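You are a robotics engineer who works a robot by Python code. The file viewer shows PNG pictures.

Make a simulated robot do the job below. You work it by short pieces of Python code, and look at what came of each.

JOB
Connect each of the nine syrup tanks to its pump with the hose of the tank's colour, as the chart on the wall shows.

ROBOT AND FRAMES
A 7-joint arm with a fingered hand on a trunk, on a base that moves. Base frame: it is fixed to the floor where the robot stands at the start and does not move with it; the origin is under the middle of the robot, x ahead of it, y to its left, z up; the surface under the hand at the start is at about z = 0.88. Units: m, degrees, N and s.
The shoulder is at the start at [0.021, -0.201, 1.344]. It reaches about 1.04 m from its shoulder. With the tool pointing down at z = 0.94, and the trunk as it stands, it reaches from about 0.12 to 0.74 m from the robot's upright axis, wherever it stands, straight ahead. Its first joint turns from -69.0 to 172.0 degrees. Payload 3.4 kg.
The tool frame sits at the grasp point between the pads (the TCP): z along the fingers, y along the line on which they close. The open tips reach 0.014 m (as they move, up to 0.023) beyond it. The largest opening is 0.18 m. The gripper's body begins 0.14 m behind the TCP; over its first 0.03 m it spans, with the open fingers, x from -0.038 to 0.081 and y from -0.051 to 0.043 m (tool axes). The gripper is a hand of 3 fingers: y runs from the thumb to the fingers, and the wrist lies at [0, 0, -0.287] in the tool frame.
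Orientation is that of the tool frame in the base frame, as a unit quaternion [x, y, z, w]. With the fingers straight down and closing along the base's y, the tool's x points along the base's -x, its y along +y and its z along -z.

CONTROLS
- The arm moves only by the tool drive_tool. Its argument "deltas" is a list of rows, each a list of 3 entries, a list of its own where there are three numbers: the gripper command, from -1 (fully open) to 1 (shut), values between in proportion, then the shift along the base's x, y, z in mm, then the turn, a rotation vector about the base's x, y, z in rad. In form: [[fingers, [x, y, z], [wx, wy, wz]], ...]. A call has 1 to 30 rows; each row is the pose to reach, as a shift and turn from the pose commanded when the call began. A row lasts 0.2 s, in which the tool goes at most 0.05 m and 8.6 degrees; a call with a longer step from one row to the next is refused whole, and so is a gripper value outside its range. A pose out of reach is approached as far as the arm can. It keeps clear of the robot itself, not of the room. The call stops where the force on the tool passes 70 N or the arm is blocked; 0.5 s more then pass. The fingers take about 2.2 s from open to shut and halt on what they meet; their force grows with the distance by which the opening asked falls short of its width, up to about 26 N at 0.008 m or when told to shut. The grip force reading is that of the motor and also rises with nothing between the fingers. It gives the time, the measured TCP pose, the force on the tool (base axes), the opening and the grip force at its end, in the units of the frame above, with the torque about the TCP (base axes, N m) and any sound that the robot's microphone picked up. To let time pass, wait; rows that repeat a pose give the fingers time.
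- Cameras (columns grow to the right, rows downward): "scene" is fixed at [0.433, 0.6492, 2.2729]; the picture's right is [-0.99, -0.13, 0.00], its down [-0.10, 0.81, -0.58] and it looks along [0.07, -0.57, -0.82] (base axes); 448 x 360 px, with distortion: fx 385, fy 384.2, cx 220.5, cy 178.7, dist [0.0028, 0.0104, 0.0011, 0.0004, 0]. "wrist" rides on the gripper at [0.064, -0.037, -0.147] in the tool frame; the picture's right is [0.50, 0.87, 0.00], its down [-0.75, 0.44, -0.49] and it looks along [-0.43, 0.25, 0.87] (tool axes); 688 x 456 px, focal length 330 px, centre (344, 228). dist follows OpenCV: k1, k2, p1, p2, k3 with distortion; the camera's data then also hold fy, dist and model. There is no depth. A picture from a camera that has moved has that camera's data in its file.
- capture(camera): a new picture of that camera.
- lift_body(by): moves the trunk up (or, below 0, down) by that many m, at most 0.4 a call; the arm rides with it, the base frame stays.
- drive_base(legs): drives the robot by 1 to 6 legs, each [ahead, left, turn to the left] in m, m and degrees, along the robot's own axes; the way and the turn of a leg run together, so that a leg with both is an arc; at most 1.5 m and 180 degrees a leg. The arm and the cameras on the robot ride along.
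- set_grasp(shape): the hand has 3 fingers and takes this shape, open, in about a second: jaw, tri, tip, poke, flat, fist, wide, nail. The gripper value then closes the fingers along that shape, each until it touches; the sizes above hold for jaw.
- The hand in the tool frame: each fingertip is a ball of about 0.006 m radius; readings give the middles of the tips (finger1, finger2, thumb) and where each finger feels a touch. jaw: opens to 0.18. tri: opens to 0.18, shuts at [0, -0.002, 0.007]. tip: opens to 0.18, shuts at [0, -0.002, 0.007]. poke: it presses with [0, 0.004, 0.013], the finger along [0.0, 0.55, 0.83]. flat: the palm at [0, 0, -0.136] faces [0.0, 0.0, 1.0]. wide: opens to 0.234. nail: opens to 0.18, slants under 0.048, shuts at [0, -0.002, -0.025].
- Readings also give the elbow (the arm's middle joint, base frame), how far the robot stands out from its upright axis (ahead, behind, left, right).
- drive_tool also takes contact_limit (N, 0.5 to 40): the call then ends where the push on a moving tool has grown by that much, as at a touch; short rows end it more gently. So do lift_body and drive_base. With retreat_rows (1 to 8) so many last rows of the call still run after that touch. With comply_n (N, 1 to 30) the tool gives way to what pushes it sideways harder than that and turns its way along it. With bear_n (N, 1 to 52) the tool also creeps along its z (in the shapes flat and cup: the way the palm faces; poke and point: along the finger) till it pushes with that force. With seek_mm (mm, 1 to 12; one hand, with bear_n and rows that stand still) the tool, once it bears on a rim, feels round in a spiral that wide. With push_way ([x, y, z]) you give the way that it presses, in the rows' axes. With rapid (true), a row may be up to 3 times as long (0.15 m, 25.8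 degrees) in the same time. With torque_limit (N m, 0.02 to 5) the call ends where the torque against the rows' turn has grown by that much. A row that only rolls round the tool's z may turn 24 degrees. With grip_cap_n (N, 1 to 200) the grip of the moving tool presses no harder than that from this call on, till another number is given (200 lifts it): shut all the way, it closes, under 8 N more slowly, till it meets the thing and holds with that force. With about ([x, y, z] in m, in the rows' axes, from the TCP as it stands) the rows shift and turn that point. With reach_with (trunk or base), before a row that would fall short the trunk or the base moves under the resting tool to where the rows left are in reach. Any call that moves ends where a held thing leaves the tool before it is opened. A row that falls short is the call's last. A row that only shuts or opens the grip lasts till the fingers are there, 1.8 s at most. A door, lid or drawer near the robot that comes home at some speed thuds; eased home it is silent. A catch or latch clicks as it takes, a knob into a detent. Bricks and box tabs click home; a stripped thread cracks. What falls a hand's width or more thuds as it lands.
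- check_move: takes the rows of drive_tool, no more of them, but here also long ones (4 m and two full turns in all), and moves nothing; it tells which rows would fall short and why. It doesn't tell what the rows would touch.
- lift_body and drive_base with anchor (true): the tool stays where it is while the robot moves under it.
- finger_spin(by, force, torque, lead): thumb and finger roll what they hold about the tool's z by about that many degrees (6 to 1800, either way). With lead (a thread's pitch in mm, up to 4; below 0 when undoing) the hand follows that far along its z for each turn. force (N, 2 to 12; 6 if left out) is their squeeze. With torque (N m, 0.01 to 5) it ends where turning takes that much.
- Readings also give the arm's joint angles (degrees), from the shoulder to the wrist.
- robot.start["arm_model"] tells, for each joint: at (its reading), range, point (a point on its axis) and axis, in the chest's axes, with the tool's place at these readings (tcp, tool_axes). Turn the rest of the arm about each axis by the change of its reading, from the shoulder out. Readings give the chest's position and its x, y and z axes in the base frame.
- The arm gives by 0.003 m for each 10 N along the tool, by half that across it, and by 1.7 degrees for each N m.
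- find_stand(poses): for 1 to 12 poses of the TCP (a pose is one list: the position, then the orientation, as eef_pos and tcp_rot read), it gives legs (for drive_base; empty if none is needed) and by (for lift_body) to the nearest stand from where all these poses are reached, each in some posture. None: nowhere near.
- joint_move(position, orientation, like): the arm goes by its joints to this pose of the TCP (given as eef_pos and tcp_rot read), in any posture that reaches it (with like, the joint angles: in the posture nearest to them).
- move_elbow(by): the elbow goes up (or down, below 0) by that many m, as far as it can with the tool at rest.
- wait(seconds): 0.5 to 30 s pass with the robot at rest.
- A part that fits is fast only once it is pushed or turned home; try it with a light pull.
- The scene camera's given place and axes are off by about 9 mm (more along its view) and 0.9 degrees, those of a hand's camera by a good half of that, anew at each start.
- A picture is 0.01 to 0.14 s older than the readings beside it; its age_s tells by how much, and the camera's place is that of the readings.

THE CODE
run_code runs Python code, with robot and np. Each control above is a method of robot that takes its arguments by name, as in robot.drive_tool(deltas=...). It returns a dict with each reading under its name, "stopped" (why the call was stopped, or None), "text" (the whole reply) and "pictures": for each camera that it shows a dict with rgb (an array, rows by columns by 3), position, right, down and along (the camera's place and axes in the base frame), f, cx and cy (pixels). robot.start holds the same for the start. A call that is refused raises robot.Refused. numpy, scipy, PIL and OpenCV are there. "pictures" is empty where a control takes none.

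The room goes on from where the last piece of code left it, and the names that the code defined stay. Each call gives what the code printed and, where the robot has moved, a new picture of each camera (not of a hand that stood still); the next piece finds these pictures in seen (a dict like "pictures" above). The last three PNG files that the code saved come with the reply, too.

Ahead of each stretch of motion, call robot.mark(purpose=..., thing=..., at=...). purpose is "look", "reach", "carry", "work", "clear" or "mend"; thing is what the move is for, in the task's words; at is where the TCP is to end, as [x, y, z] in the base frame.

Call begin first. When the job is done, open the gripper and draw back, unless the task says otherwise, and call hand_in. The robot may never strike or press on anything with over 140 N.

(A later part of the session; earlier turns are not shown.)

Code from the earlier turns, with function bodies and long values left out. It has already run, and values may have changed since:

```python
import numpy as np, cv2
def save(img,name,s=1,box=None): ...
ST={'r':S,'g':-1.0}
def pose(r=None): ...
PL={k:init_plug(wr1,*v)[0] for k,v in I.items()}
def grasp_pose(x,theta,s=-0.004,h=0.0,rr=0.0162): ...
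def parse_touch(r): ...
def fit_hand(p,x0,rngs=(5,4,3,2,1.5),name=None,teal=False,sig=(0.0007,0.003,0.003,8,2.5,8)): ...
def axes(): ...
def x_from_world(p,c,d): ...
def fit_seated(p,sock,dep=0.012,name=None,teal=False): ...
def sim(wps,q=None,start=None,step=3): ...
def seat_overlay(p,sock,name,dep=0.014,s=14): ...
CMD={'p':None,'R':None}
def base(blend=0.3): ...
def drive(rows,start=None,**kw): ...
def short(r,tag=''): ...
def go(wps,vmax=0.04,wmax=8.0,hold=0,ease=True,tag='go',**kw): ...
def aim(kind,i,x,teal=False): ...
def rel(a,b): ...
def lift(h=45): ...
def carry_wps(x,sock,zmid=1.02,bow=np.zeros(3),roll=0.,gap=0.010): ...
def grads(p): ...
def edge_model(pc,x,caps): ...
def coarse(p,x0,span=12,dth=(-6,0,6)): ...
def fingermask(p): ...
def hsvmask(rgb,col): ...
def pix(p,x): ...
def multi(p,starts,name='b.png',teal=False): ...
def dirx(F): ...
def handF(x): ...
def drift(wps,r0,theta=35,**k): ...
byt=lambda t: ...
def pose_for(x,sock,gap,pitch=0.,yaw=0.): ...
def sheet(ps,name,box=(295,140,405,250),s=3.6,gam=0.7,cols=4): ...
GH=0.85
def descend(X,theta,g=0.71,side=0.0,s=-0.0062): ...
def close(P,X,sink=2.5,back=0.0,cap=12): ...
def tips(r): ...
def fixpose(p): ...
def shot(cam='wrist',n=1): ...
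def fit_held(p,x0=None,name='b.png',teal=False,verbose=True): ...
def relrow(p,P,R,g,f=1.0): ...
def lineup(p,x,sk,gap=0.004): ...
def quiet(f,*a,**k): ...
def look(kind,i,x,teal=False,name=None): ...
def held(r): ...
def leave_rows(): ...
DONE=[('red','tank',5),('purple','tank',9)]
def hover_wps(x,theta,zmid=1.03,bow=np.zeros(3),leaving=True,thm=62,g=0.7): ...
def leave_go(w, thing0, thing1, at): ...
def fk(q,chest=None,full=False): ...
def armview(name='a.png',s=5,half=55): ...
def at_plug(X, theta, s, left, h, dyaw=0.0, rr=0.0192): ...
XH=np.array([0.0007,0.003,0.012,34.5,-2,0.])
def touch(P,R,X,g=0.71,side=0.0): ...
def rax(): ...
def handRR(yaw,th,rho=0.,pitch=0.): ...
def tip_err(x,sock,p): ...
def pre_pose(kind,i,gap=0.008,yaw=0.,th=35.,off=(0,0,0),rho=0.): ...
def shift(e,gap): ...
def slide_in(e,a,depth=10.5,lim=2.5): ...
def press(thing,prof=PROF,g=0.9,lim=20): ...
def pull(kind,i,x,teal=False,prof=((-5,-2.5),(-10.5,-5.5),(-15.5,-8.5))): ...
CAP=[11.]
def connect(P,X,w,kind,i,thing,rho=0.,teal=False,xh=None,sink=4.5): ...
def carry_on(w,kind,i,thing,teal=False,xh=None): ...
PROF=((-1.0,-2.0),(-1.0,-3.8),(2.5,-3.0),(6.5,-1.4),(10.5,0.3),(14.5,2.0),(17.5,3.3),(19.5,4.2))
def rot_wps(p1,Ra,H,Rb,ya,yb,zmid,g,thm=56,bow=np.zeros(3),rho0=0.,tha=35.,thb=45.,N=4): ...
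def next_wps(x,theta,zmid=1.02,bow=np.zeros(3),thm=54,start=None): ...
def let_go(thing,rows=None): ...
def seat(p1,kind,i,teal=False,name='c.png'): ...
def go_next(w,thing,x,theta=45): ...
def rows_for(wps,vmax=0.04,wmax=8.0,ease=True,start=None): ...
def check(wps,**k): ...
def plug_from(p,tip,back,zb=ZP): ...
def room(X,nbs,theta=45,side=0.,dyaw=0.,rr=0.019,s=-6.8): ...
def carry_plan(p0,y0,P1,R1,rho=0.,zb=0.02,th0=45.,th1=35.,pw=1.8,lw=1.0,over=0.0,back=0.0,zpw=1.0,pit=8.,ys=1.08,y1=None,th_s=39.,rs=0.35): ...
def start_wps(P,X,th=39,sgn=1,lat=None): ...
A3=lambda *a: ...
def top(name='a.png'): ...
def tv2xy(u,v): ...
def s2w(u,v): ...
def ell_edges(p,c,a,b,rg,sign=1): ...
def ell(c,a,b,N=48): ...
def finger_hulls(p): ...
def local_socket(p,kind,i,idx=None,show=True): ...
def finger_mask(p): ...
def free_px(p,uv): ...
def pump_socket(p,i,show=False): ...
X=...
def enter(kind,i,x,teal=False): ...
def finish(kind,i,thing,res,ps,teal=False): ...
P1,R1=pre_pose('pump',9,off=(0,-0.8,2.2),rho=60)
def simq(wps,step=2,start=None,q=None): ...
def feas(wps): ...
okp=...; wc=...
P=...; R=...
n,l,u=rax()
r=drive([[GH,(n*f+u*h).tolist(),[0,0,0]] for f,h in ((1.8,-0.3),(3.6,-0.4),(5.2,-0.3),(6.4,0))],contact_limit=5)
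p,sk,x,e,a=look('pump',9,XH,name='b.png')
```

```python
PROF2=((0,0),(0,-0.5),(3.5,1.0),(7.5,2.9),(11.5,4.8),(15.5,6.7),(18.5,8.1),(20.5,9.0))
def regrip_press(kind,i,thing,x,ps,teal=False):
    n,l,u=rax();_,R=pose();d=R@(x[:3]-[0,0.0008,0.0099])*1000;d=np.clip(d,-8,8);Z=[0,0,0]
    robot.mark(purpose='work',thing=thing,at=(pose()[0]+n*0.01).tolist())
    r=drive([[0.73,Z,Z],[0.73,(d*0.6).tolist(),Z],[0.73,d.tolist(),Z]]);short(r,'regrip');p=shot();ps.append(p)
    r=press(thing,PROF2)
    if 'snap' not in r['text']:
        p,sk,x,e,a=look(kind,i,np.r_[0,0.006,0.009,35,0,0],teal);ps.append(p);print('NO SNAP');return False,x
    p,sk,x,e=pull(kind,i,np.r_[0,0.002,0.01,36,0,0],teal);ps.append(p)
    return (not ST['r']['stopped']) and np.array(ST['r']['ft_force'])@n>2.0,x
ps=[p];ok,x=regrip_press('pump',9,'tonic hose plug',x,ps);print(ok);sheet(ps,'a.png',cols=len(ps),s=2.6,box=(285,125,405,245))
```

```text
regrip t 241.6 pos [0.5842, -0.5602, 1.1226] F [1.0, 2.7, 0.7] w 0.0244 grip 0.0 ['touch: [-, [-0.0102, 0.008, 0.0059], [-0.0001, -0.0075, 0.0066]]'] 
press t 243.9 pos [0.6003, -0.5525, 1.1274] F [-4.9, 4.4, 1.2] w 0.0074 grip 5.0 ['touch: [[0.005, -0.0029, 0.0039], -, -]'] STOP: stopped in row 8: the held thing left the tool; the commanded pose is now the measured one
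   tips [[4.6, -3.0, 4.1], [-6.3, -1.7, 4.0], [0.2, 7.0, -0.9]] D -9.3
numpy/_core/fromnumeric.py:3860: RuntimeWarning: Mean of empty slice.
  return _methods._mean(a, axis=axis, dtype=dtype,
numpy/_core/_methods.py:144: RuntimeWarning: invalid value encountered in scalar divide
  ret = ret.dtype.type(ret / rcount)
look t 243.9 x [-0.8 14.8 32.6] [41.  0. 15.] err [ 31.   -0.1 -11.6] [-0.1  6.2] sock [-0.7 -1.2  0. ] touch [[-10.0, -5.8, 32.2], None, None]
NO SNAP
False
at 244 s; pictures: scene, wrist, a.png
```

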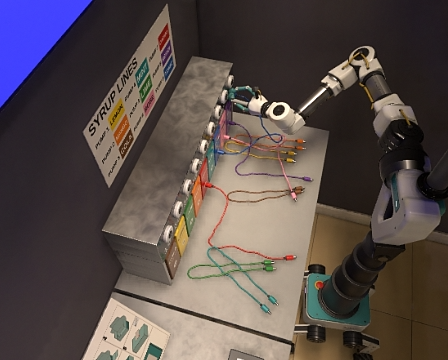

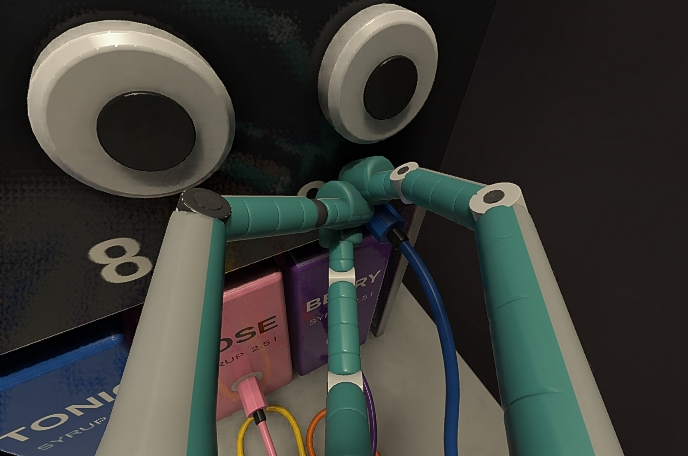

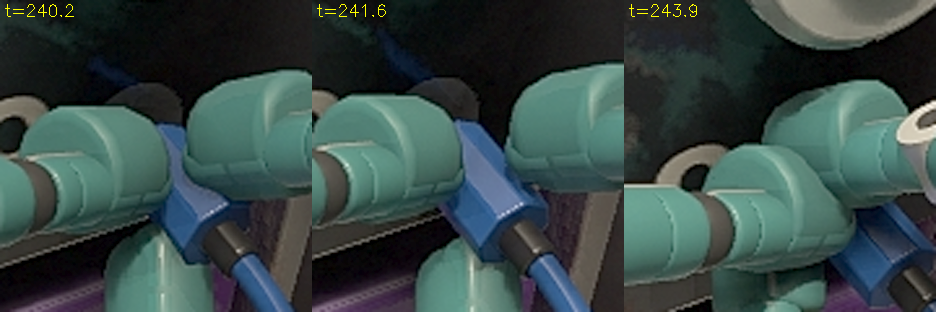

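```python
n,l,u=rax();Pg=np.array([0.5842,-0.5602,1.1226])+l*0.001;pp,RR=pose();Rg=handRR(352.4,35,60)
robot.mark(purpose='mend',thing='tonic hose plug',at=Pg.tolist())
r=go([(pp-n*0.008+u*0.002,RR,0.74),(Pg+u*0.008-n*0.002,Rg,0.68),(Pg,Rg,0.68)],vmax=0.01,contact_limit=6);tips(r)
p=shot(n=2);sk=pump_socket(p,9);print(p['ring']);xs=x_from_world(p,sk+n*(0.007-0.027),n);x=fit_hand(p,coarse(p,xs),rngs=(3,2.5,2,1.5),name='b.png',sig=(0.0015,0.003,0.003,2,1.5,10));print(xs,tip_err(x,sk,p));fit_seated(p,sk,0.007)
```

```text
go t 244.8 pos [0.5951, -0.555, 1.1252] F [-9.7, -1.5, -2.3] w 0.0286 grip 0.1 ['touch: [-, -, [-0.0008, -0.0139, 0.0109]]'] STOP: stopped in row 2: the force on the tool changed by as much as was asked; the commanded pose now lies on the ro
   tips [[18.5, 10.8, 7.5], [-19.1, 12.3, 7.5], [0.2, -12.5, 4.3]] D 24.1
[(9, 21)]
hand fit [ 0.001   0.0117  0.0012 36.0726 -2.9676  2.5114] sd [0.0002 0.0002 0.0005 0.3891 0.2681 1.7367] n [175, 45, 51, 10] rms 0.32 tip [ 0.0024 -0.0042  0.023 ]
[ 0.0006  0.012   0.0051 35.2426  0.0205  0.    ] (array([ 3.9881, -1.8261,  2.889 ]), array([-2.9929,  0.8113]))
hand fit [ 0.0009  0.0118  0.0017 35.9542 -3.2749  1.8966] sd [0.0002 0.0002 0.0006 0.3907 0.2724 1.6527] n [173, 45, 49, 12] rms 0.36 tip [ 0.0024 -0.004   0.0235]
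pin depth 5.2 mm (14 = home), miss [ 0.1  1.  -0.7]
at 245 s; pictures: scene, wrist, b.png
```

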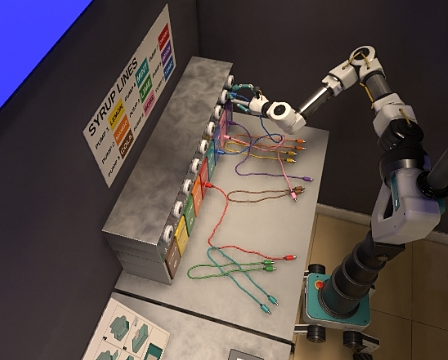

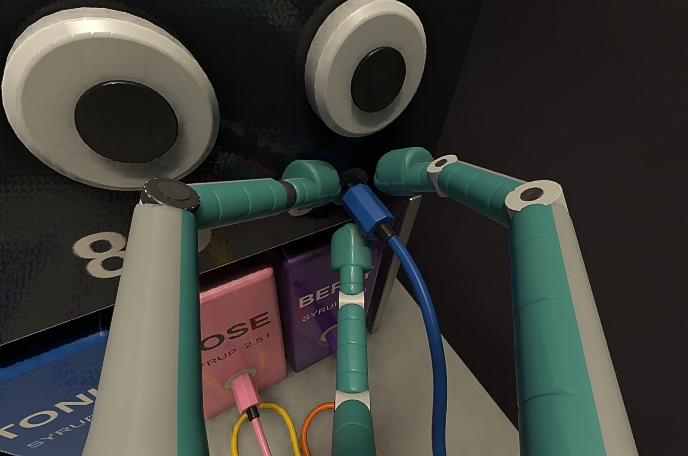

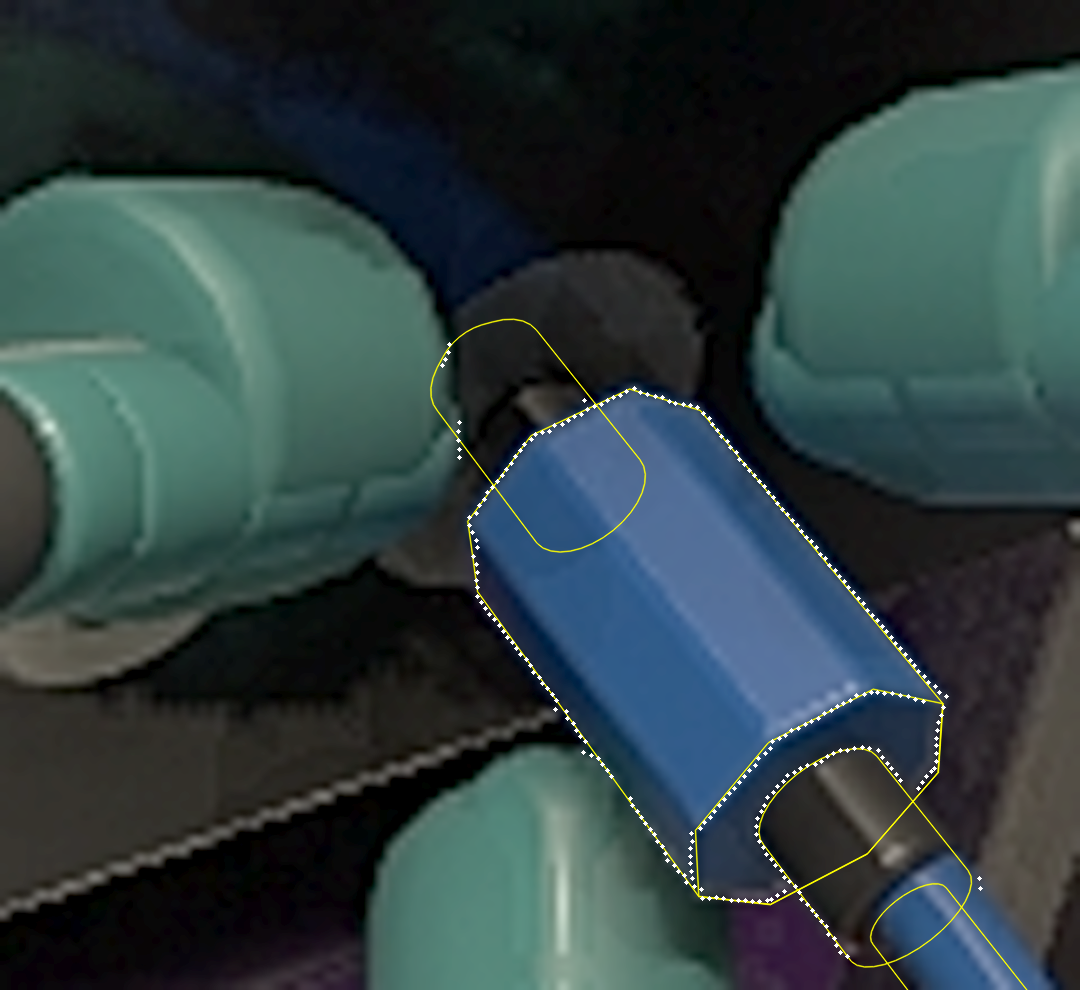

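```python
pp,RR=pose();d=RR@np.array([0.8,11.1,-6.6]);Z=[0,0,0]
r=drive([[0.68,(-n*6).tolist(),Z],[0.68,(d*0.8-n*2).tolist(),Z],[0.69,(d-n*1.0).tolist(),Z]]);short(r,'to grip');tips(r)
p=shot(n=2);sk=pump_socket(p,9);print(p['ring']);xs=x_from_world(p,sk+n*(0.006-0.027),n);x=fit_hand(p,coarse(p,xs),rngs=(3,2.5,2,1.5),name='b.png',sig=(0.0015,0.003,0.003,2,1.5,10));print(xs,tip_err(x,sk,p));dep=fit_seated(p,sk,0.006);print(x_from_world(p,sk+n*(dep-0.027),n))
```

```text
to grip t 246.0 pos [0.5843, -0.5566, 1.1255] F [-7.5, 0.0, -1.7] w 0.0303 grip 0.1 ['touch: [-, -, [0.0005, -0.0276, 0.0156]]'] 
   tips [[16.4, 10.8, 7.1], [-16.8, 9.7, 6.4], [-0.2, -26.5, 8.4]] D 36.8
[(9, 32)]
hand fit [ 0.0001  0.003   0.0096 36.272  -3.1121  3.6261] sd [0.0002 0.0001 0.0006 0.4231 0.28   1.7532] n [170, 40, 40, 7] rms 0.30 tip [ 0.0016 -0.013   0.0314]
[-0.0004  0.004   0.0132 35.0613 -0.0577  0.    ] (array([ 3.6037, -1.9602,  3.4737]), array([-3.0588,  1.1981]))
hand fit [ 0.0001  0.003   0.0098 36.2814 -3.2152  3.4253] sd [0.0002 0.0001 0.0006 0.4242 0.2803 1.7154] n [170, 41, 40, 6] rms 0.28 tip [ 0.0016 -0.0129  0.0315]
pin depth 5.2 mm (14 = home), miss [ 0.1  1.1 -0.7]
[-0.0004  0.0045  0.0126 35.0613 -0.0577  0.    ]
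at 246 s; pictures: scene, wrist, b.png
```

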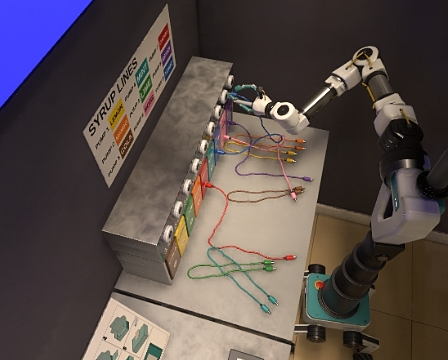

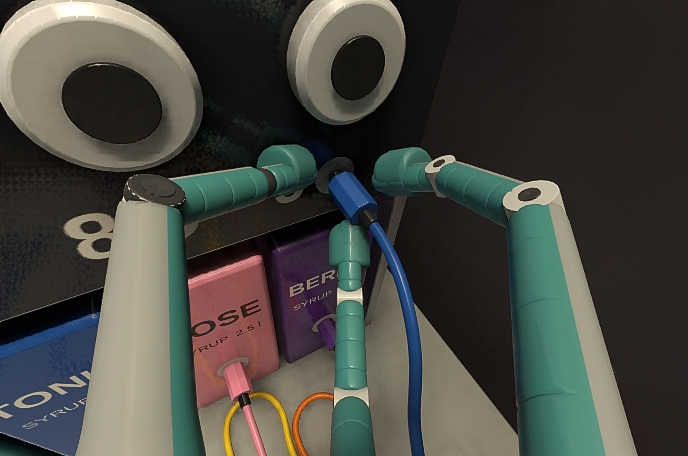

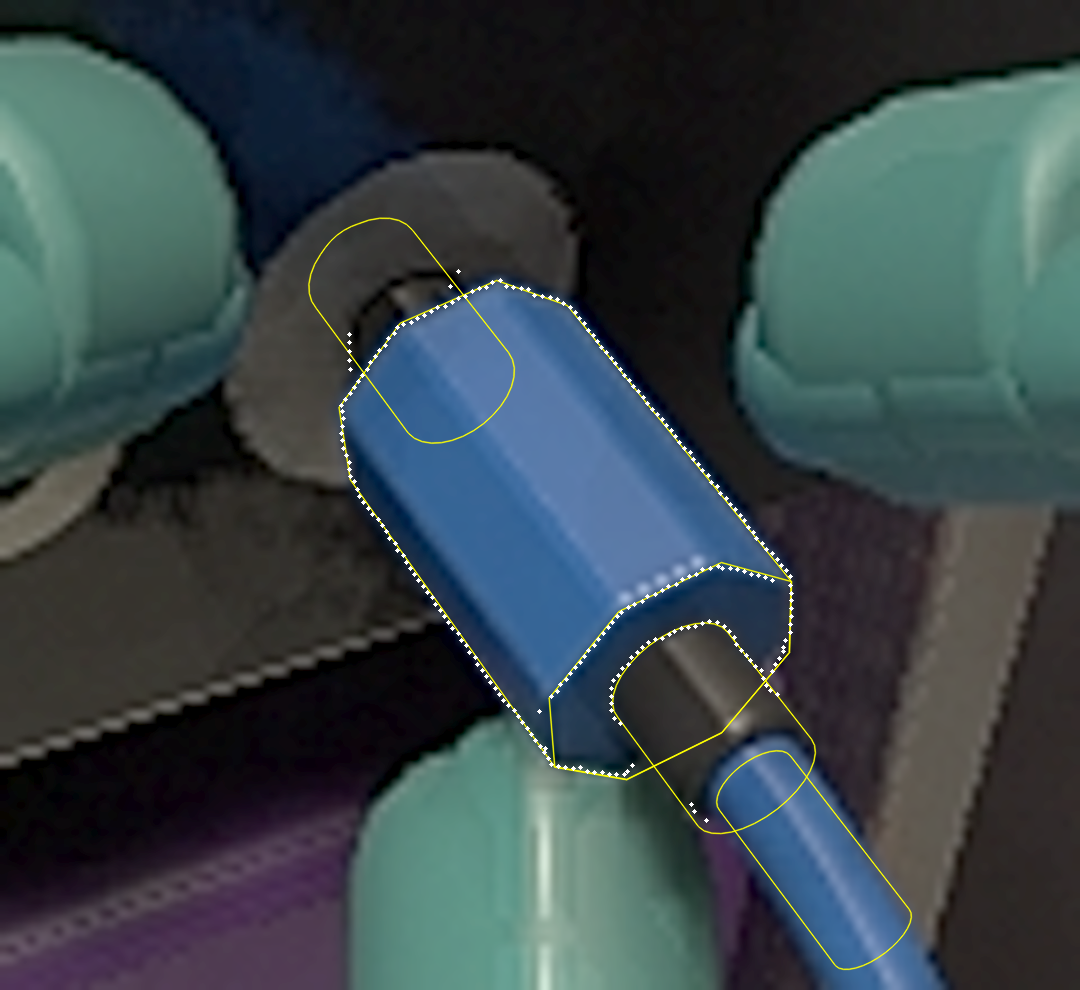

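```python
v=-n*3.5-u*3.1
r=drive([[0.70,(-n*5).tolist(),Z],[0.71,(-n*7-u*1.5).tolist(),Z],[0.71,v.tolist(),Z]]);short(r,'free');tips(r)
if np.linalg.norm(r['ft_force'])<3:
    r=drive([[0.9,Z,Z],[0.9,Z,Z]],grip_cap_n=200);short(r,'grip');tips(r)
    p,sk,x,e,a=look('pump',9,np.r_[0,0.001,0.011,36,0,0],name='b.png')
```

```text
free t 248.0 pos [0.5822, -0.5573, 1.1262] F [-0.5, -0.5, -0.2] w 0.0255 grip 0.1 ['touch: [-, [-0.0115, 0.0107, 0.0065], -]'] 
   tips [[16.3, 10.2, 6.6], [-18.1, 9.6, 8.0], [0.2, -18.4, 6.7]] D 28.3
grip t 249.4 pos [0.5827, -0.557, 1.1264] F [1.2, -0.1, 0.1] w 0.0158 grip 15.1 ['mean force: [0.37, 0.24, -0.35]', 'touch: [[0.0047, 0.0029, 0.0057], [-0.0126, 0.008, 0.0069], [-0.0001, -0.004, 0.0072]]'] 
   tips [[9.0, 4.4, 5.8], [-16.3, 7.5, 7.5], [0.3, -6.7, 5.8]] D 12.7
look t 249.4 x [-2.4  2.5 13.6] [37.1 -3.9  2.7] err [ 6.4 -0.9  1.8] [-3.9  2.2] sock [-0.8 -2.4  0.9] touch [[-6.0, -7.5, 4.4], [-9.3, 9.6, -0.4], [-1.0, -2.4, 9.0]]
at 249 s; pictures: scene, wrist, b.png
```

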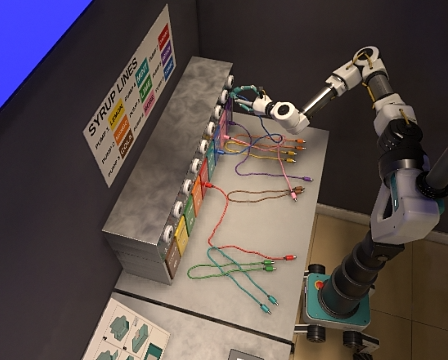

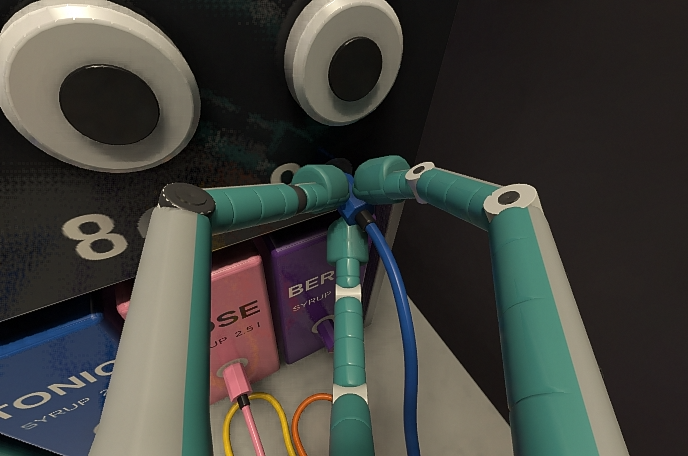

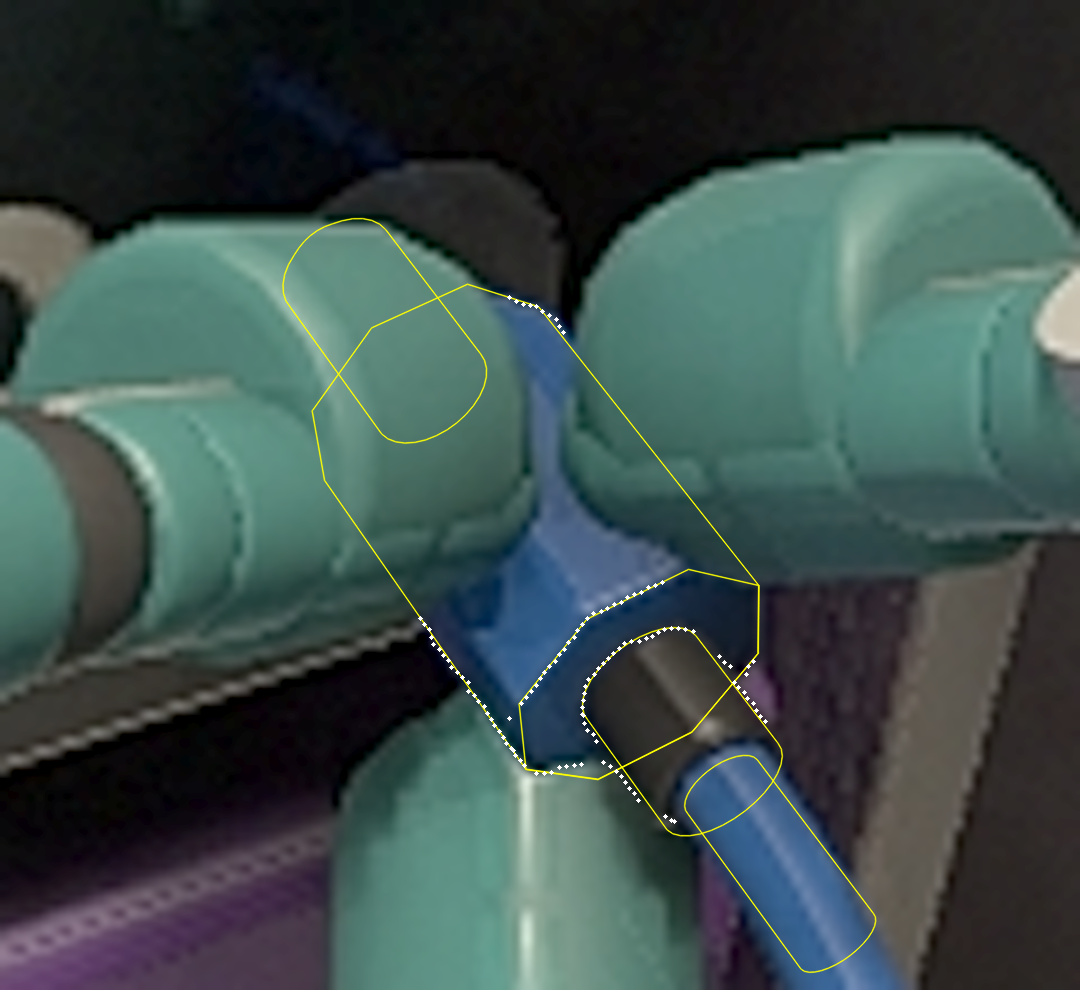

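```python
v=n*0.7-u*4.2+l*3.2
r=drive([[0.71,Z,Z],[0.71,(v*0.6).tolist(),Z],[0.71,v.tolist(),Z],[0.71,v.tolist(),Z]]);short(r,'centre');tips(r)
r=drive([[1,Z,Z],[1,Z,Z]],grip_cap_n=200);short(r,'grip');tips(r)
p,sk,x,e,a=look('pump',9,np.r_[0,0.001,0.011,36,0,0],name='b.png')
t=np.array(r['fingertips'])*1000
if r['grip_force']>22 and min(t[0,1],t[1,1])-t[2,1]>14.5:
    r=press('tonic hose plug',PROF2[2:],g=1)
    if 'snap' in r['text']: p,sk,x,e=pull('pump',9,np.r_[0,0.002,0.01,36,0,0])
```

```text
centre t 251.5 pos [0.5843, -0.5585, 1.1194] F [-0.5, -0.1, -0.2] w 0.0275 grip 0.1 [] 
   tips [[16.3, 8.8, 6.5], [-17.0, 10.6, 6.6], [-0.4, -19.5, 6.9]] D 29.2
grip t 252.7 pos [0.5846, -0.5585, 1.1198] F [1.2, -0.2, 1.3] w 0.0173 grip 17.9 ['mean force: [-0.01, -0.22, 0.27]', 'touch: [[0.0054, 0.0046, 0.007], [-0.0093, 0.006, 0.0044], [-0.0003, -0.0097, 0.0081]]'] 
   tips [[10.0, 4.6, 7.5], [-12.8, 7.9, 6.4], [0.5, -13.6, 6.2]] D 19.9
look t 252.7 x [-0.6 -0.3  9.1] [34.7 -7.5  4.1] err [ 5.6 -1.2  1.1] [-7.6 -0.2] sock [-0.8 -2.4  1.7] touch [[-3.7, -6.6, -2.8], [-8.5, 7.6, -2.5], [4.5, 0.3, 8.3]]
at 253 s; pictures: scene, wrist, b.png
```

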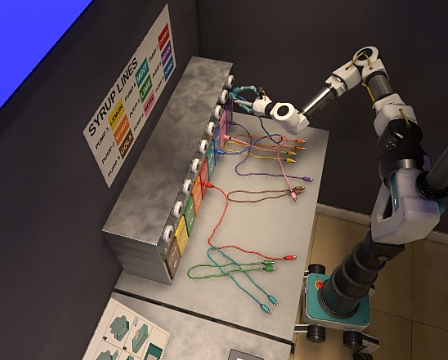

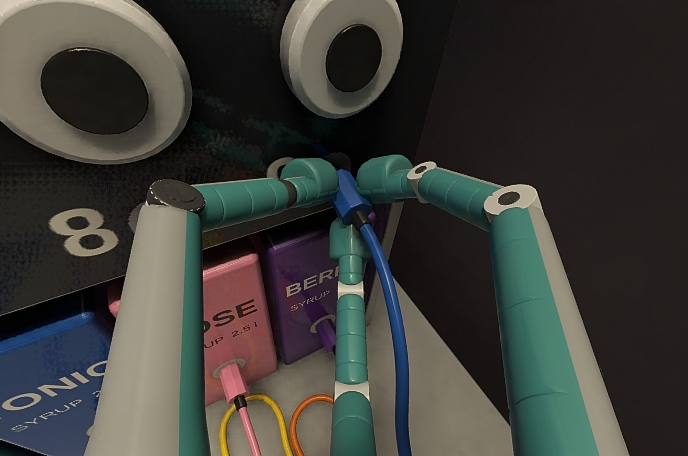

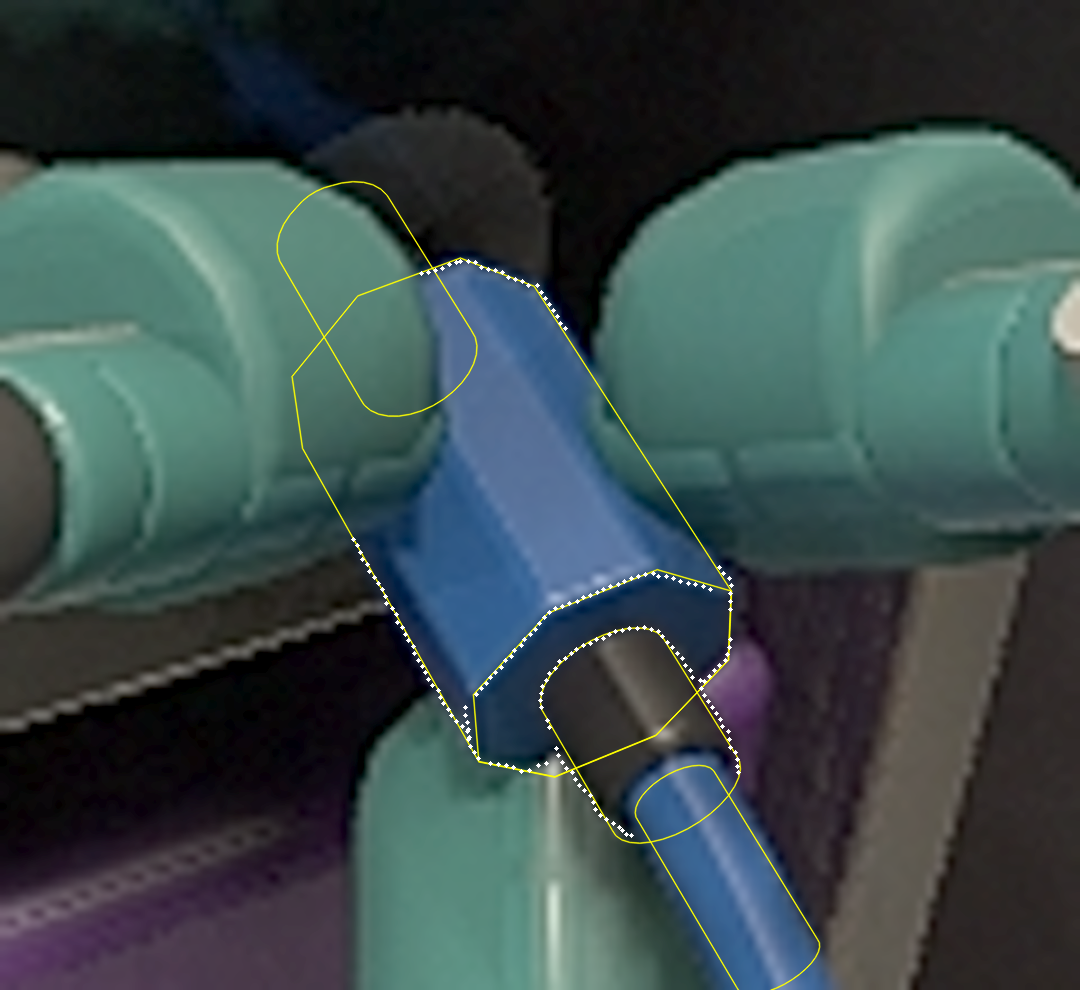

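```python
robot.mark(purpose='work',thing='tonic hose plug',at=(pose()[0]+n*0.01).tolist())
prof=((0.5,0,-1.5),(2,0.3,-2.6),(5,1.4,-2.8),(9,3.2,-2.8),(13,5,-2.8),(16.5,6.6,-2.8),(19.5,7.9,-2.8),(21.5,8.7,-2.8))
r=drive([[1,(n*f+u*h+l*s_).tolist(),Z] for f,h,s_ in prof],contact_limit=21,grip_cap_n=200);short(r,'press');tips(r);print(np.array(r['ft_force'])@np.stack([n,l,u],1))
if 'snap' in r['text']: p,sk,x,e=pull('pump',9,np.r_[0,0.002,0.01,36,0,0],prof=((-5,-2.5),(-11,-5.5),(-16.5,-8.5)))
else: p,sk,x,e,a=look('pump',9,np.r_[0,0.006,0.009,36,0,0],name='b.png')
```

```text
press t 254.9 pos [0.5981, -0.558, 1.125] F [-15.6, -0.9, -0.1] w 0.0173 grip 25.9 ['touch: [[0.0067, 0.0048, 0.0058], [-0.0079, 0.0129, 0.0059], [0.0, -0.0028, 0.0061]]', 'heard: snap'] 
   tips [[10.3, 5.3, 6.3], [-9.9, 13.9, 6.6], [-0.6, -5.0, 3.1]] D 14.6
[-15.3439  -1.3911  -2.6095]
pull t 256.1 pos [0.5929, -0.5592, 1.1235] F [9.2, 0.0, 2.3] w 0.0177 grip 25.8 ['touch: [[0.0062, 0.0029, 0.0069], [-0.0098, 0.0074, 0.0065], [-0.0004, -0.0079, 0.0076]]'] 
look t 256.1 x [-0.7  4.   8.2] [29.2 -5.  -7.8] err [10.5 -2.7 -2.8] [-4.9 -5.2] sock [-0.7 -1.2  0. ] touch [[0.0, -6.9, 1.6], [-3.9, 8.8, -2.2], [5.3, 0.2, 10.7]]
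   pull 9.1 N, depth 10.5
at 256 s; pictures: scene, wrist
```

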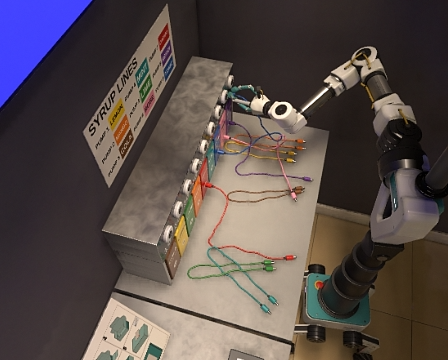

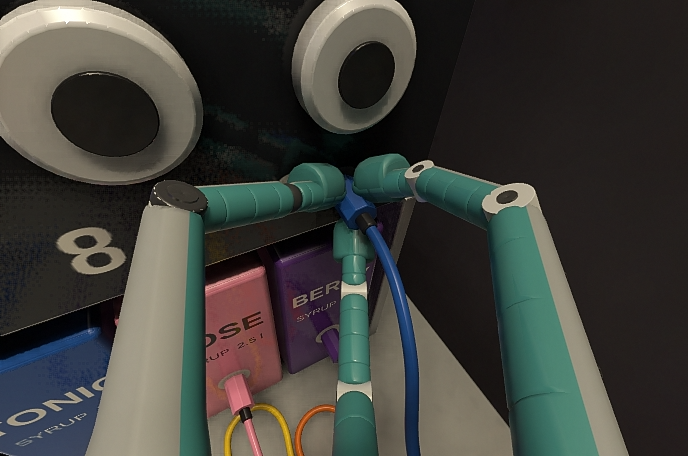

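```python
DONE.append(('blue','pump',9))
def let_go(thing,rows=None):
    n,l,u=rax();robot.mark(purpose='clear',thing=thing,at=(pose()[0]-n*0.032+u*0.028).tolist())
    rows=rows or [(0.77,0.5,0.8),(0.73,-2,2.5),(0.70,-12,11),(0.69,-32,28)]
    r=drive([[g,(n*f+u*h).tolist(),[0,0,0]] for g,f,h in rows],grip_cap_n=CAP[0]);short(r,'let go');return shot()
xr=np.array(PL['redB'],float);xr[:2]=s2w(422,587);print(xr,PL['redB'])
w=next_wps(xr,46,zmid=1.06,bow=-axes()[0]*0.01);sim(w);okp,t=feas(w);print(t)
if okp:
    p1=let_go('tonic hose plug');seat(p1,'pump',9);save(p1['rgb'],'a.png',1.3)
    p,X=go_next(w,'cherry hose plug',xr)
```

```text
[  0.2971   0.0431 199.1907] [  0.2983   0.0415 199.1907]
26 rows; ik err 0.000; wrist-rack 0.200; elbow-wall 0.144; wrist-wall 0.440; elbow-rack 0.249; joint margin 0 end q [  85.    3. -106.   89.  125.  -92.   63.]
every row is in reach
let go t 258.7 pos [0.5596, -0.5353, 1.1377] F [0.1, 1.2, -0.7] w 0.027 grip 0.0 [] 
go t 264.8 pos [0.3177, 0.0704, 0.9374] F [0.1, -0.4, -0.4] w 0.0264 grip 0.1 [] 
[90.6, 0.1, -112.3, 88.2, 130.9, -87.6, 59.3] [0.4104, -0.1708, 1.3202]
plug [  0.295    0.0408 195.3526] moved [-2.1 -2.3 -3.8] rms 0.42 frac 0.77
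at 265 s; pictures: scene, wrist, c.png, a.png, b.png
```

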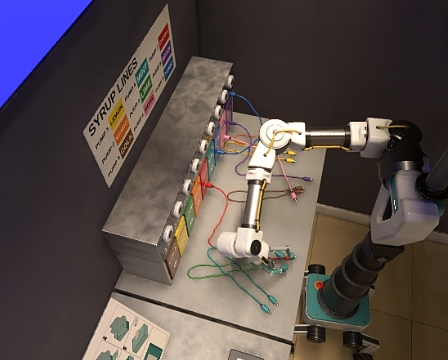

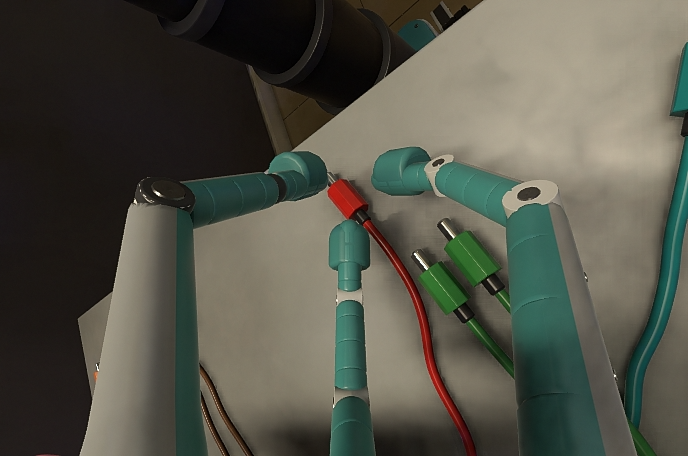

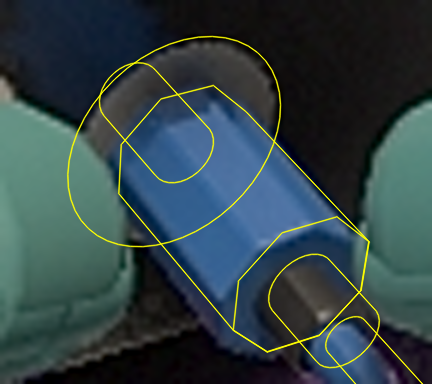

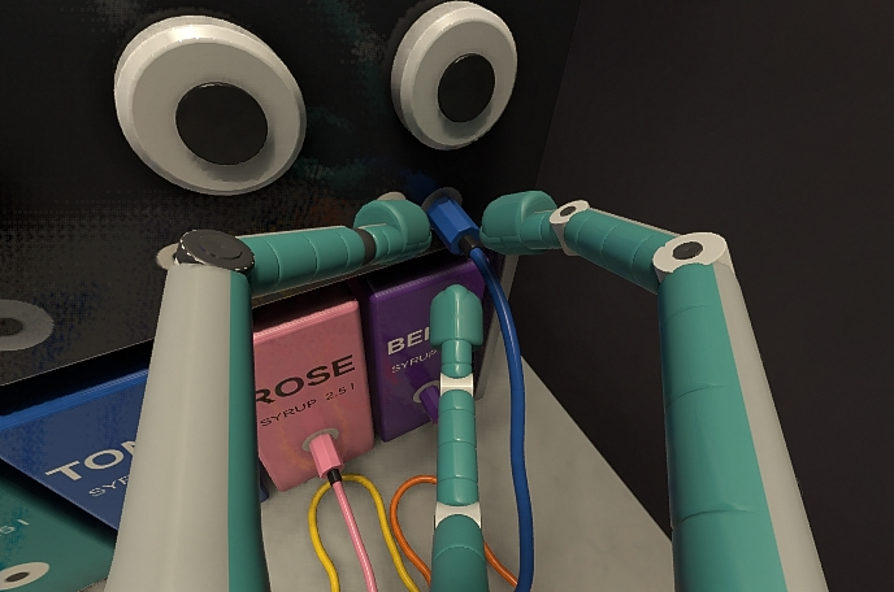

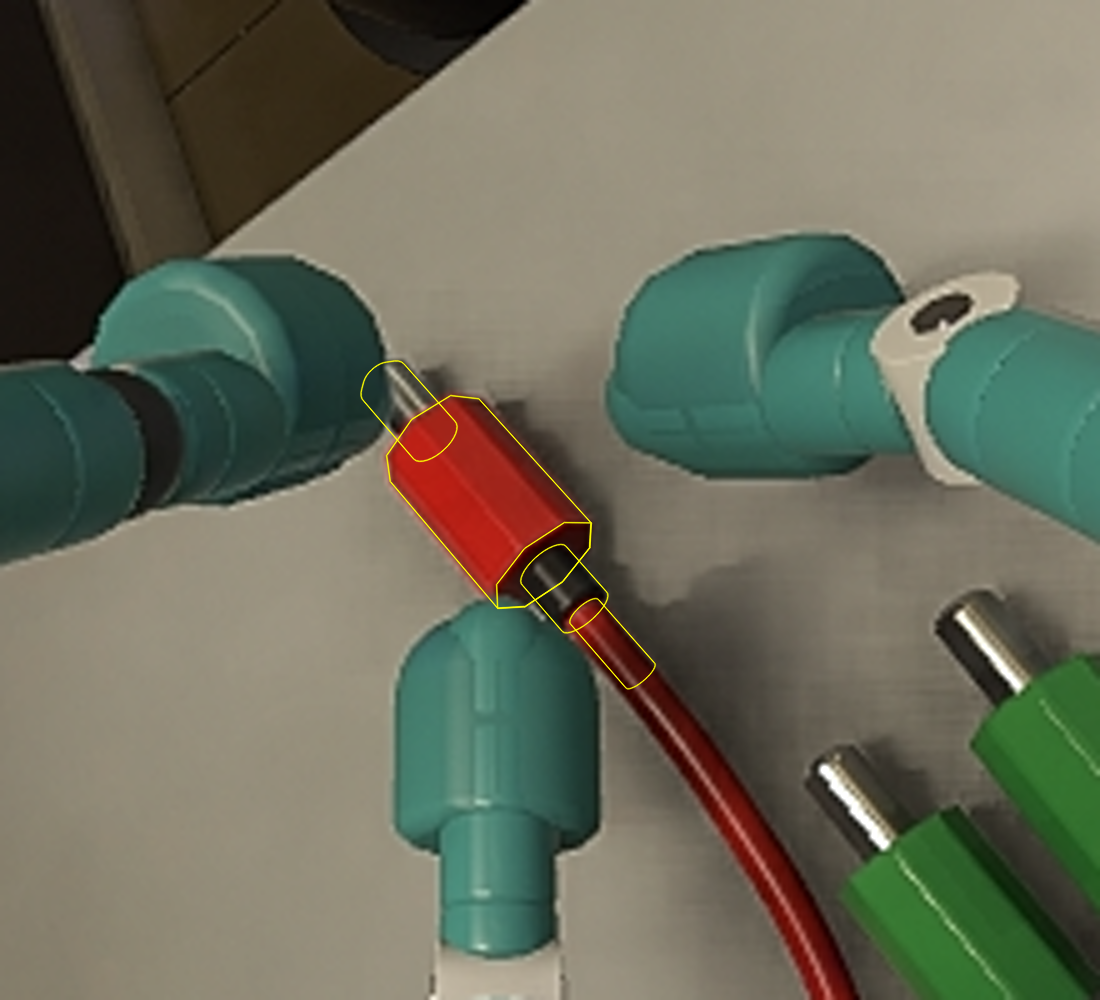

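```python
gA=plug_from(p,(415,253),(484,342),0.885);gB=plug_from(p,(441,222),(503,303),0.886);print(gA,gB,rel(gA,gB))
def flank_h(p,x):
    t=parse_touch(p['r']);F0=handF(np.r_[x[:5],0])
    if any(b is None for b in t): return None,None
    q=(np.array(t)-x[:3])@F0*1000;return max(q[0,2],q[1,2])*0.5+0.25*(q[0,2]+q[1,2])-(q[2,2]-9.4)*0.5,(q[0,0]+q[1,0])/2
def regrip(kind,i,x,ps,teal=False):
    n,l,u=rax();r=ST['r'];_,R=pose();t=parse_touch(r);tp=np.array(r['fingertips']);Z=[0,0,0]
    xm=(tp[0,0]+tp[1,0]+t[0][0]+t[1][0])/4 if t[0] is not None and t[1] is not None else x[0]
    d=R@(np.r_[xm,x[1:3]]-[0,0.0002,0.0095])*1000+np.array(r['ft_force'])*0.2+np.array([0,0,-0.8])*(kind=='pump');d=np.clip(d,-9,9)
    r=drive([[0.72,(-n*1.0).tolist(),Z],[0.715,(d*0.5-n*1.0).tolist(),Z],[0.715,d.tolist(),Z],[0.715,d.tolist(),Z],[1,d.tolist(),Z],[1,d.tolist(),Z]],grip_cap_n=200);short(r,'regrip');tips(r)
    p,sk,x,e,a=look(kind,i,np.r_[0,0.0005,0.010,36,0,0],teal);ps.append(p);return p,x,e,a
def finish(kind,i,thing,res,ps,teal=False):
    sk,x,e,a=res;n,l,u=rax();Z=[0,0,0]
    if not(e[0]>3.8 and abs(a[0])<8 and abs(a[1]-1.5)<7 and held(ST['r'])): print('not ready to press');return False,x
    h,s_=flank_h(ps[-1],x);print('   flank height',h,'along',s_);robot.mark(purpose='work',thing=thing,at=(pose()[0]+n*0.01).tolist())
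    if h is None: return False,x
    if h>2.9:
        if e[0]<5.5:
            r=drive([[GH,(n*f+u*k).tolist(),Z] for f,k in ((2,-0.5),(4,-0.8))],contact_limit=5);short(r,'on');p,sk,x,e,a=look(kind,i,x,teal);ps.append(p)
        p,x,e,a=regrip(kind,i,x,ps,teal);h,s_=flank_h(p,x);print('   flank height',h)
        if h is None or h>1.5: print('poor regrip');return False,x
        prof=[(0.8,0),(2.5,0.4),(5.5,1.4),(9.5,3.0),(13.5,4.7),(17,6.1),(19.5,7.2),(21,7.8)];g=1;pl_=((-5,-2.5),(-10,-5),(-14,-7))
    else:
        ex=float(np.clip(6.5-e[0],0,2.5));dn=max(0,h-0.5)*0.8;prof=[(f+ex*min(1,(j+1)/2),k-dn*min(1,(j+1)/2)) for j,(f,k) in enumerate(PROF)];g=0.92;pl_=((-5,-2.5),(-10.5,-5),(-15.5,-7.5))
    lat=float(np.clip(np.radians(a[0]+2)*25,-2.5,2.5))
    r=drive([[g,(n*f+u*k+l*lat*min(1,(j+1)/2)).tolist(),Z] for j,(f,k) in enumerate(prof)],contact_limit=21,grip_cap_n=200);short(r,'press');tips(r)
    if 'snap' not in r['text']:
        ps.append(shot());print('NO SNAP');return False,x
    if r['stopped'] and 'left the tool' in r['stopped']: ps.append(shot());print('snapped, fingers slipped off');return True,x
    p,sk,x,e=pull(kind,i,x,teal,pl_);ps.append(p)
    return True,x
FAST=dict(vmax=0.055,wmax=11.,rapid=True)
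def carry_on(w,kind,i,thing,teal=False,xh=None):
    robot.mark(purpose='carry',thing=thing,at=(w[-1][0]+axes()[0]*0.021).tolist())
    r=go(w,**FAST);tips(r);print('   cmd-meas',((CMD['p']-pose()[0])*1000).round(1) if CMD['p'] is not None else None,r['joint angles'])
    if r['stopped']: return False,None,[shot()]
    res,ps=enter(kind,i,XH if xh is None else xh,teal);ok,x=False,None
    if res is not None: ok,x=finish(kind,i,thing,res,ps,teal)
    if not ps: ps=[shot()]
    sheet(ps[-8:],'a.png',cols=min(4,len(ps)),s=2.2,box=(285,125,405,245));print('OK' if ok else 'NOT DONE');return ok,x,ps
def find_carry(P,R,X,mids,P1,R1,rho,sgn=1,opts=None,lat=None):
    n,l=axes()
    for pf,dx in opts or [(1,0),(1,0.02),(0.5,0.02),(0.5,0.04),(0,0.02),(0,0.04),(-0.6,0.02),(-0.6,0.05)]:
        w=start_wps(P,X,sgn=sgn,lat=lat)
        for j,(x_,y_,z_,yw,ro,pt) in enumerate(mids):
            s_=np.sin(np.pi*(j+1)/(len(mids)+1));k=pf if (yw<325 if sgn>0 else True) else max(pf,0.6)
            w.append((A3(x_+dx*s_,y_,z_),handRR(yw,35,ro,pt*k),GH))
        w+=[(P1-n*0.018+[0,0,0.001],R1,GH),(P1,R1,GH)];okp,t=feas([(P,R,0.7)]+w)
        if okp: print('feasible',pf,dx,len(rows_for(w,0.055,11.,start=(P,R))),'rows');sim([(P,R,0.7)]+w,step=2);return w
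    print(t);return None
P,R=grasp_pose(X,45,s=-0.0072);P1,R1=pre_pose('pump',7,off=(-0.5,-1.2,1.2),rho=55)
wc=find_carry(P,R,X,[(0.335,-0.03,0.955,228,0,5),(0.40,-0.16,0.97,268,0,8),(0.465,-0.29,1.01,315,15,12),(0.50,-0.36,1.09,346,42,14),(0.545,-0.37,1.128,352,53,5)],P1,R1,55)
```

```text
[  0.3769   0.0719 189.7694] [  0.3688   0.0946 187.4196] [  4.1 -23.7   0. ]
feasible 0.5 0.04 18 rows
26 rows; ik err 0.000; wrist-rack 0.191; elbow-wall 0.221; wrist-wall 0.538; elbow-rack 0.251; joint margin 0 end q [ 111.   55. -146.  133.   11.  -98. -108.]
at 265 s; pictures: scene, wrist
```

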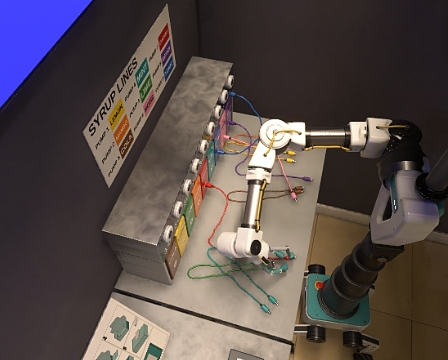

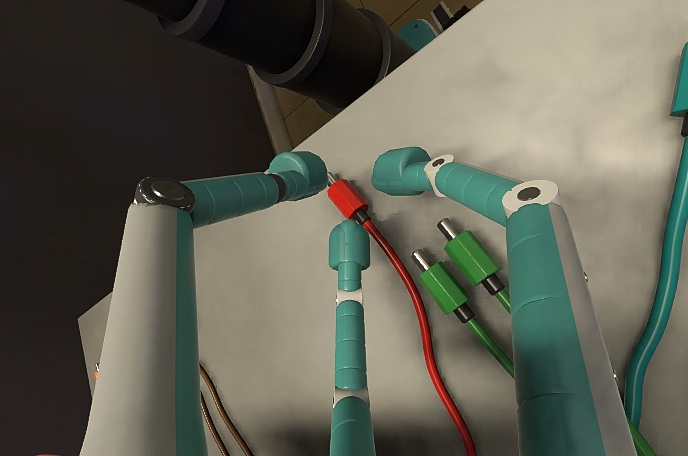

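```python
P,R,ok=descend(X,45,s=-0.0072)
if ok: ok,x,ps=connect(P,X,wc,'pump',7,'cherry hose plug',rho=55);print([q.get('ring') for q in ps])
```

```text
over t 266.3 pos [0.3002, 0.0432, 0.9024] F [0.1, 0.3, 1.5] w 0.0245 grip 0.1 [] 
touch t 267.7 pos [0.3024, 0.0435, 0.9001] F [-0.1, 0.1, 1.0] w 0.0253 grip 0.0 ['touch: [[0.0138, 0.013, 0.0139], [-0.0141, 0.0123, 0.015], -]'] STOP: stopped in row 4: the force on the tool changed by as much as was asked; the commanded pose now lies on the ro
   off (mm, along/side/up) [-1.4 -0.6  2.6] tip heights [0.0099, 0.0105, 0.0301]
close t 268.8 pos [0.3011, 0.044, 0.895] F [0.4, -0.3, 4.5] w 0.0223 grip 10.7 ['mean force: [0.03, 0.0, 4.07]', 'touch: [[0.0075, 0.0055, 0.0057], [-0.0075, 0.0052, 0.0053], [-0.0008, -0.0112, 0.0104]]'] 
   tips [[12.0, 6.2, 5.2], [-12.3, 4.8, 4.7], [-0.3, -12.7, 6.0]] D 18.2
go t 273.0 pos [0.5959, -0.3758, 1.1225] F [1.2, 0.5, -0.3] w 0.0202 grip 11.0 ['touch: [[0.008, 0.0065, 0.0047], [-0.0085, 0.0061, 0.0054], [0.0002, -0.0051, 0.008]]'] 
   tips [[11.2, 7.0, 5.4], [-12.1, 6.3, 5.8], [-0.2, -9.8, 4.3]] D 16.4
   cmd-meas [-1.3  0.7  1.1] [103.1, 57.2, -136.8, 132.3, 8.9, -101.0, -112.3]
look t 273.0 x [ 0.7  3.4 12. ] [36.3 -4.1  0.6] err [-6.7 -0.9 -0.2] [-4.5  1.3] sock [-0.9 -3.8  0.6] touch [[-7.2, -7.9, 1.8], [-7.5, 8.6, 1.7], [1.8, 0.6, 9.2]]
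slide t 276.3 pos [0.6063, -0.376, 1.1231] F [-1.0, -0.6, 0.6] w 0.0204 grip 11.4 ['touch: [[0.0077, 0.0061, 0.0062], [-0.009, 0.0044, 0.0051], [-0.0005, -0.004, 0.0072]]'] STOP: stopped in row 6: the force on the tool changed by as much as was asked; the commanded pose now lies on the ro
   tips [[12.2, 6.0, 4.7], [-13.5, 4.6, 4.6], [0.2, -8.2, 4.5]] D 13.5
   travel depth 3.6
look t 276.3 x [ 0.6  3.7 13. ] [36.1 -6.1  1.6] err [ 5.5 -0.7 -0.6] [-6.6  1. ] sock [-0.7 -1.3  0.6] touch [[-6.1, -7.8, 2.0], [-7.8, 8.8, 4.0], [-0.3, 1.1, 9.6]]
   flank height 3.435718547927953 along -6.9407692365277605
regrip t 278.6 pos [0.6074, -0.3811, 1.1197] F [0.1, 0.2, 0.8] w 0.0197 grip 22.4 ['mean force: [-0.62, 0.97, 0.49]', 'touch: [[0.0084, 0.0027, 0.0061], [-0.0088, 0.004, 0.005], [0.0001, -0.0121, 0.0067]]'] 
   tips [[10.2, 5.5, 5.5], [-10.9, 6.5, 7.7], [0.5, -14.8, 5.9]] D 20.8
look t 278.6 x [ 1.1 -0.3  6.3] [31.9 -8.5 -5.9] err [ 2.8 -1.   0.5] [-8.9 -3. ] sock [-0.8 -2.9  1.5] touch [[-0.6, -7.5, -2.4], [-4.8, 9.3, -2.9], [6.4, 2.0, 9.8]]
   flank height -2.7604195262876625
press t 281.0 pos [0.6194, -0.3781, 1.1236] F [-18.4, -2.1, -1.2] w 0.0205 grip 26.1 ['touch: [[0.0074, 0.0097, 0.0056], [-0.0064, 0.01, 0.0051], [-0.0001, -0.0047, 0.0042]]'] 
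   tips [[8.3, 11.0, 5.6], [-8.0, 12.8, 5.8], [0.2, -7.6, 1.6]] D 19.5
NO SNAP
NOT DONE
[[(7, 26), (8, 48)], [(7, 20), (8, 48)], [(7, 20), (8, 48)], None]
at 281 s; pictures: scene, wrist, a.png
```

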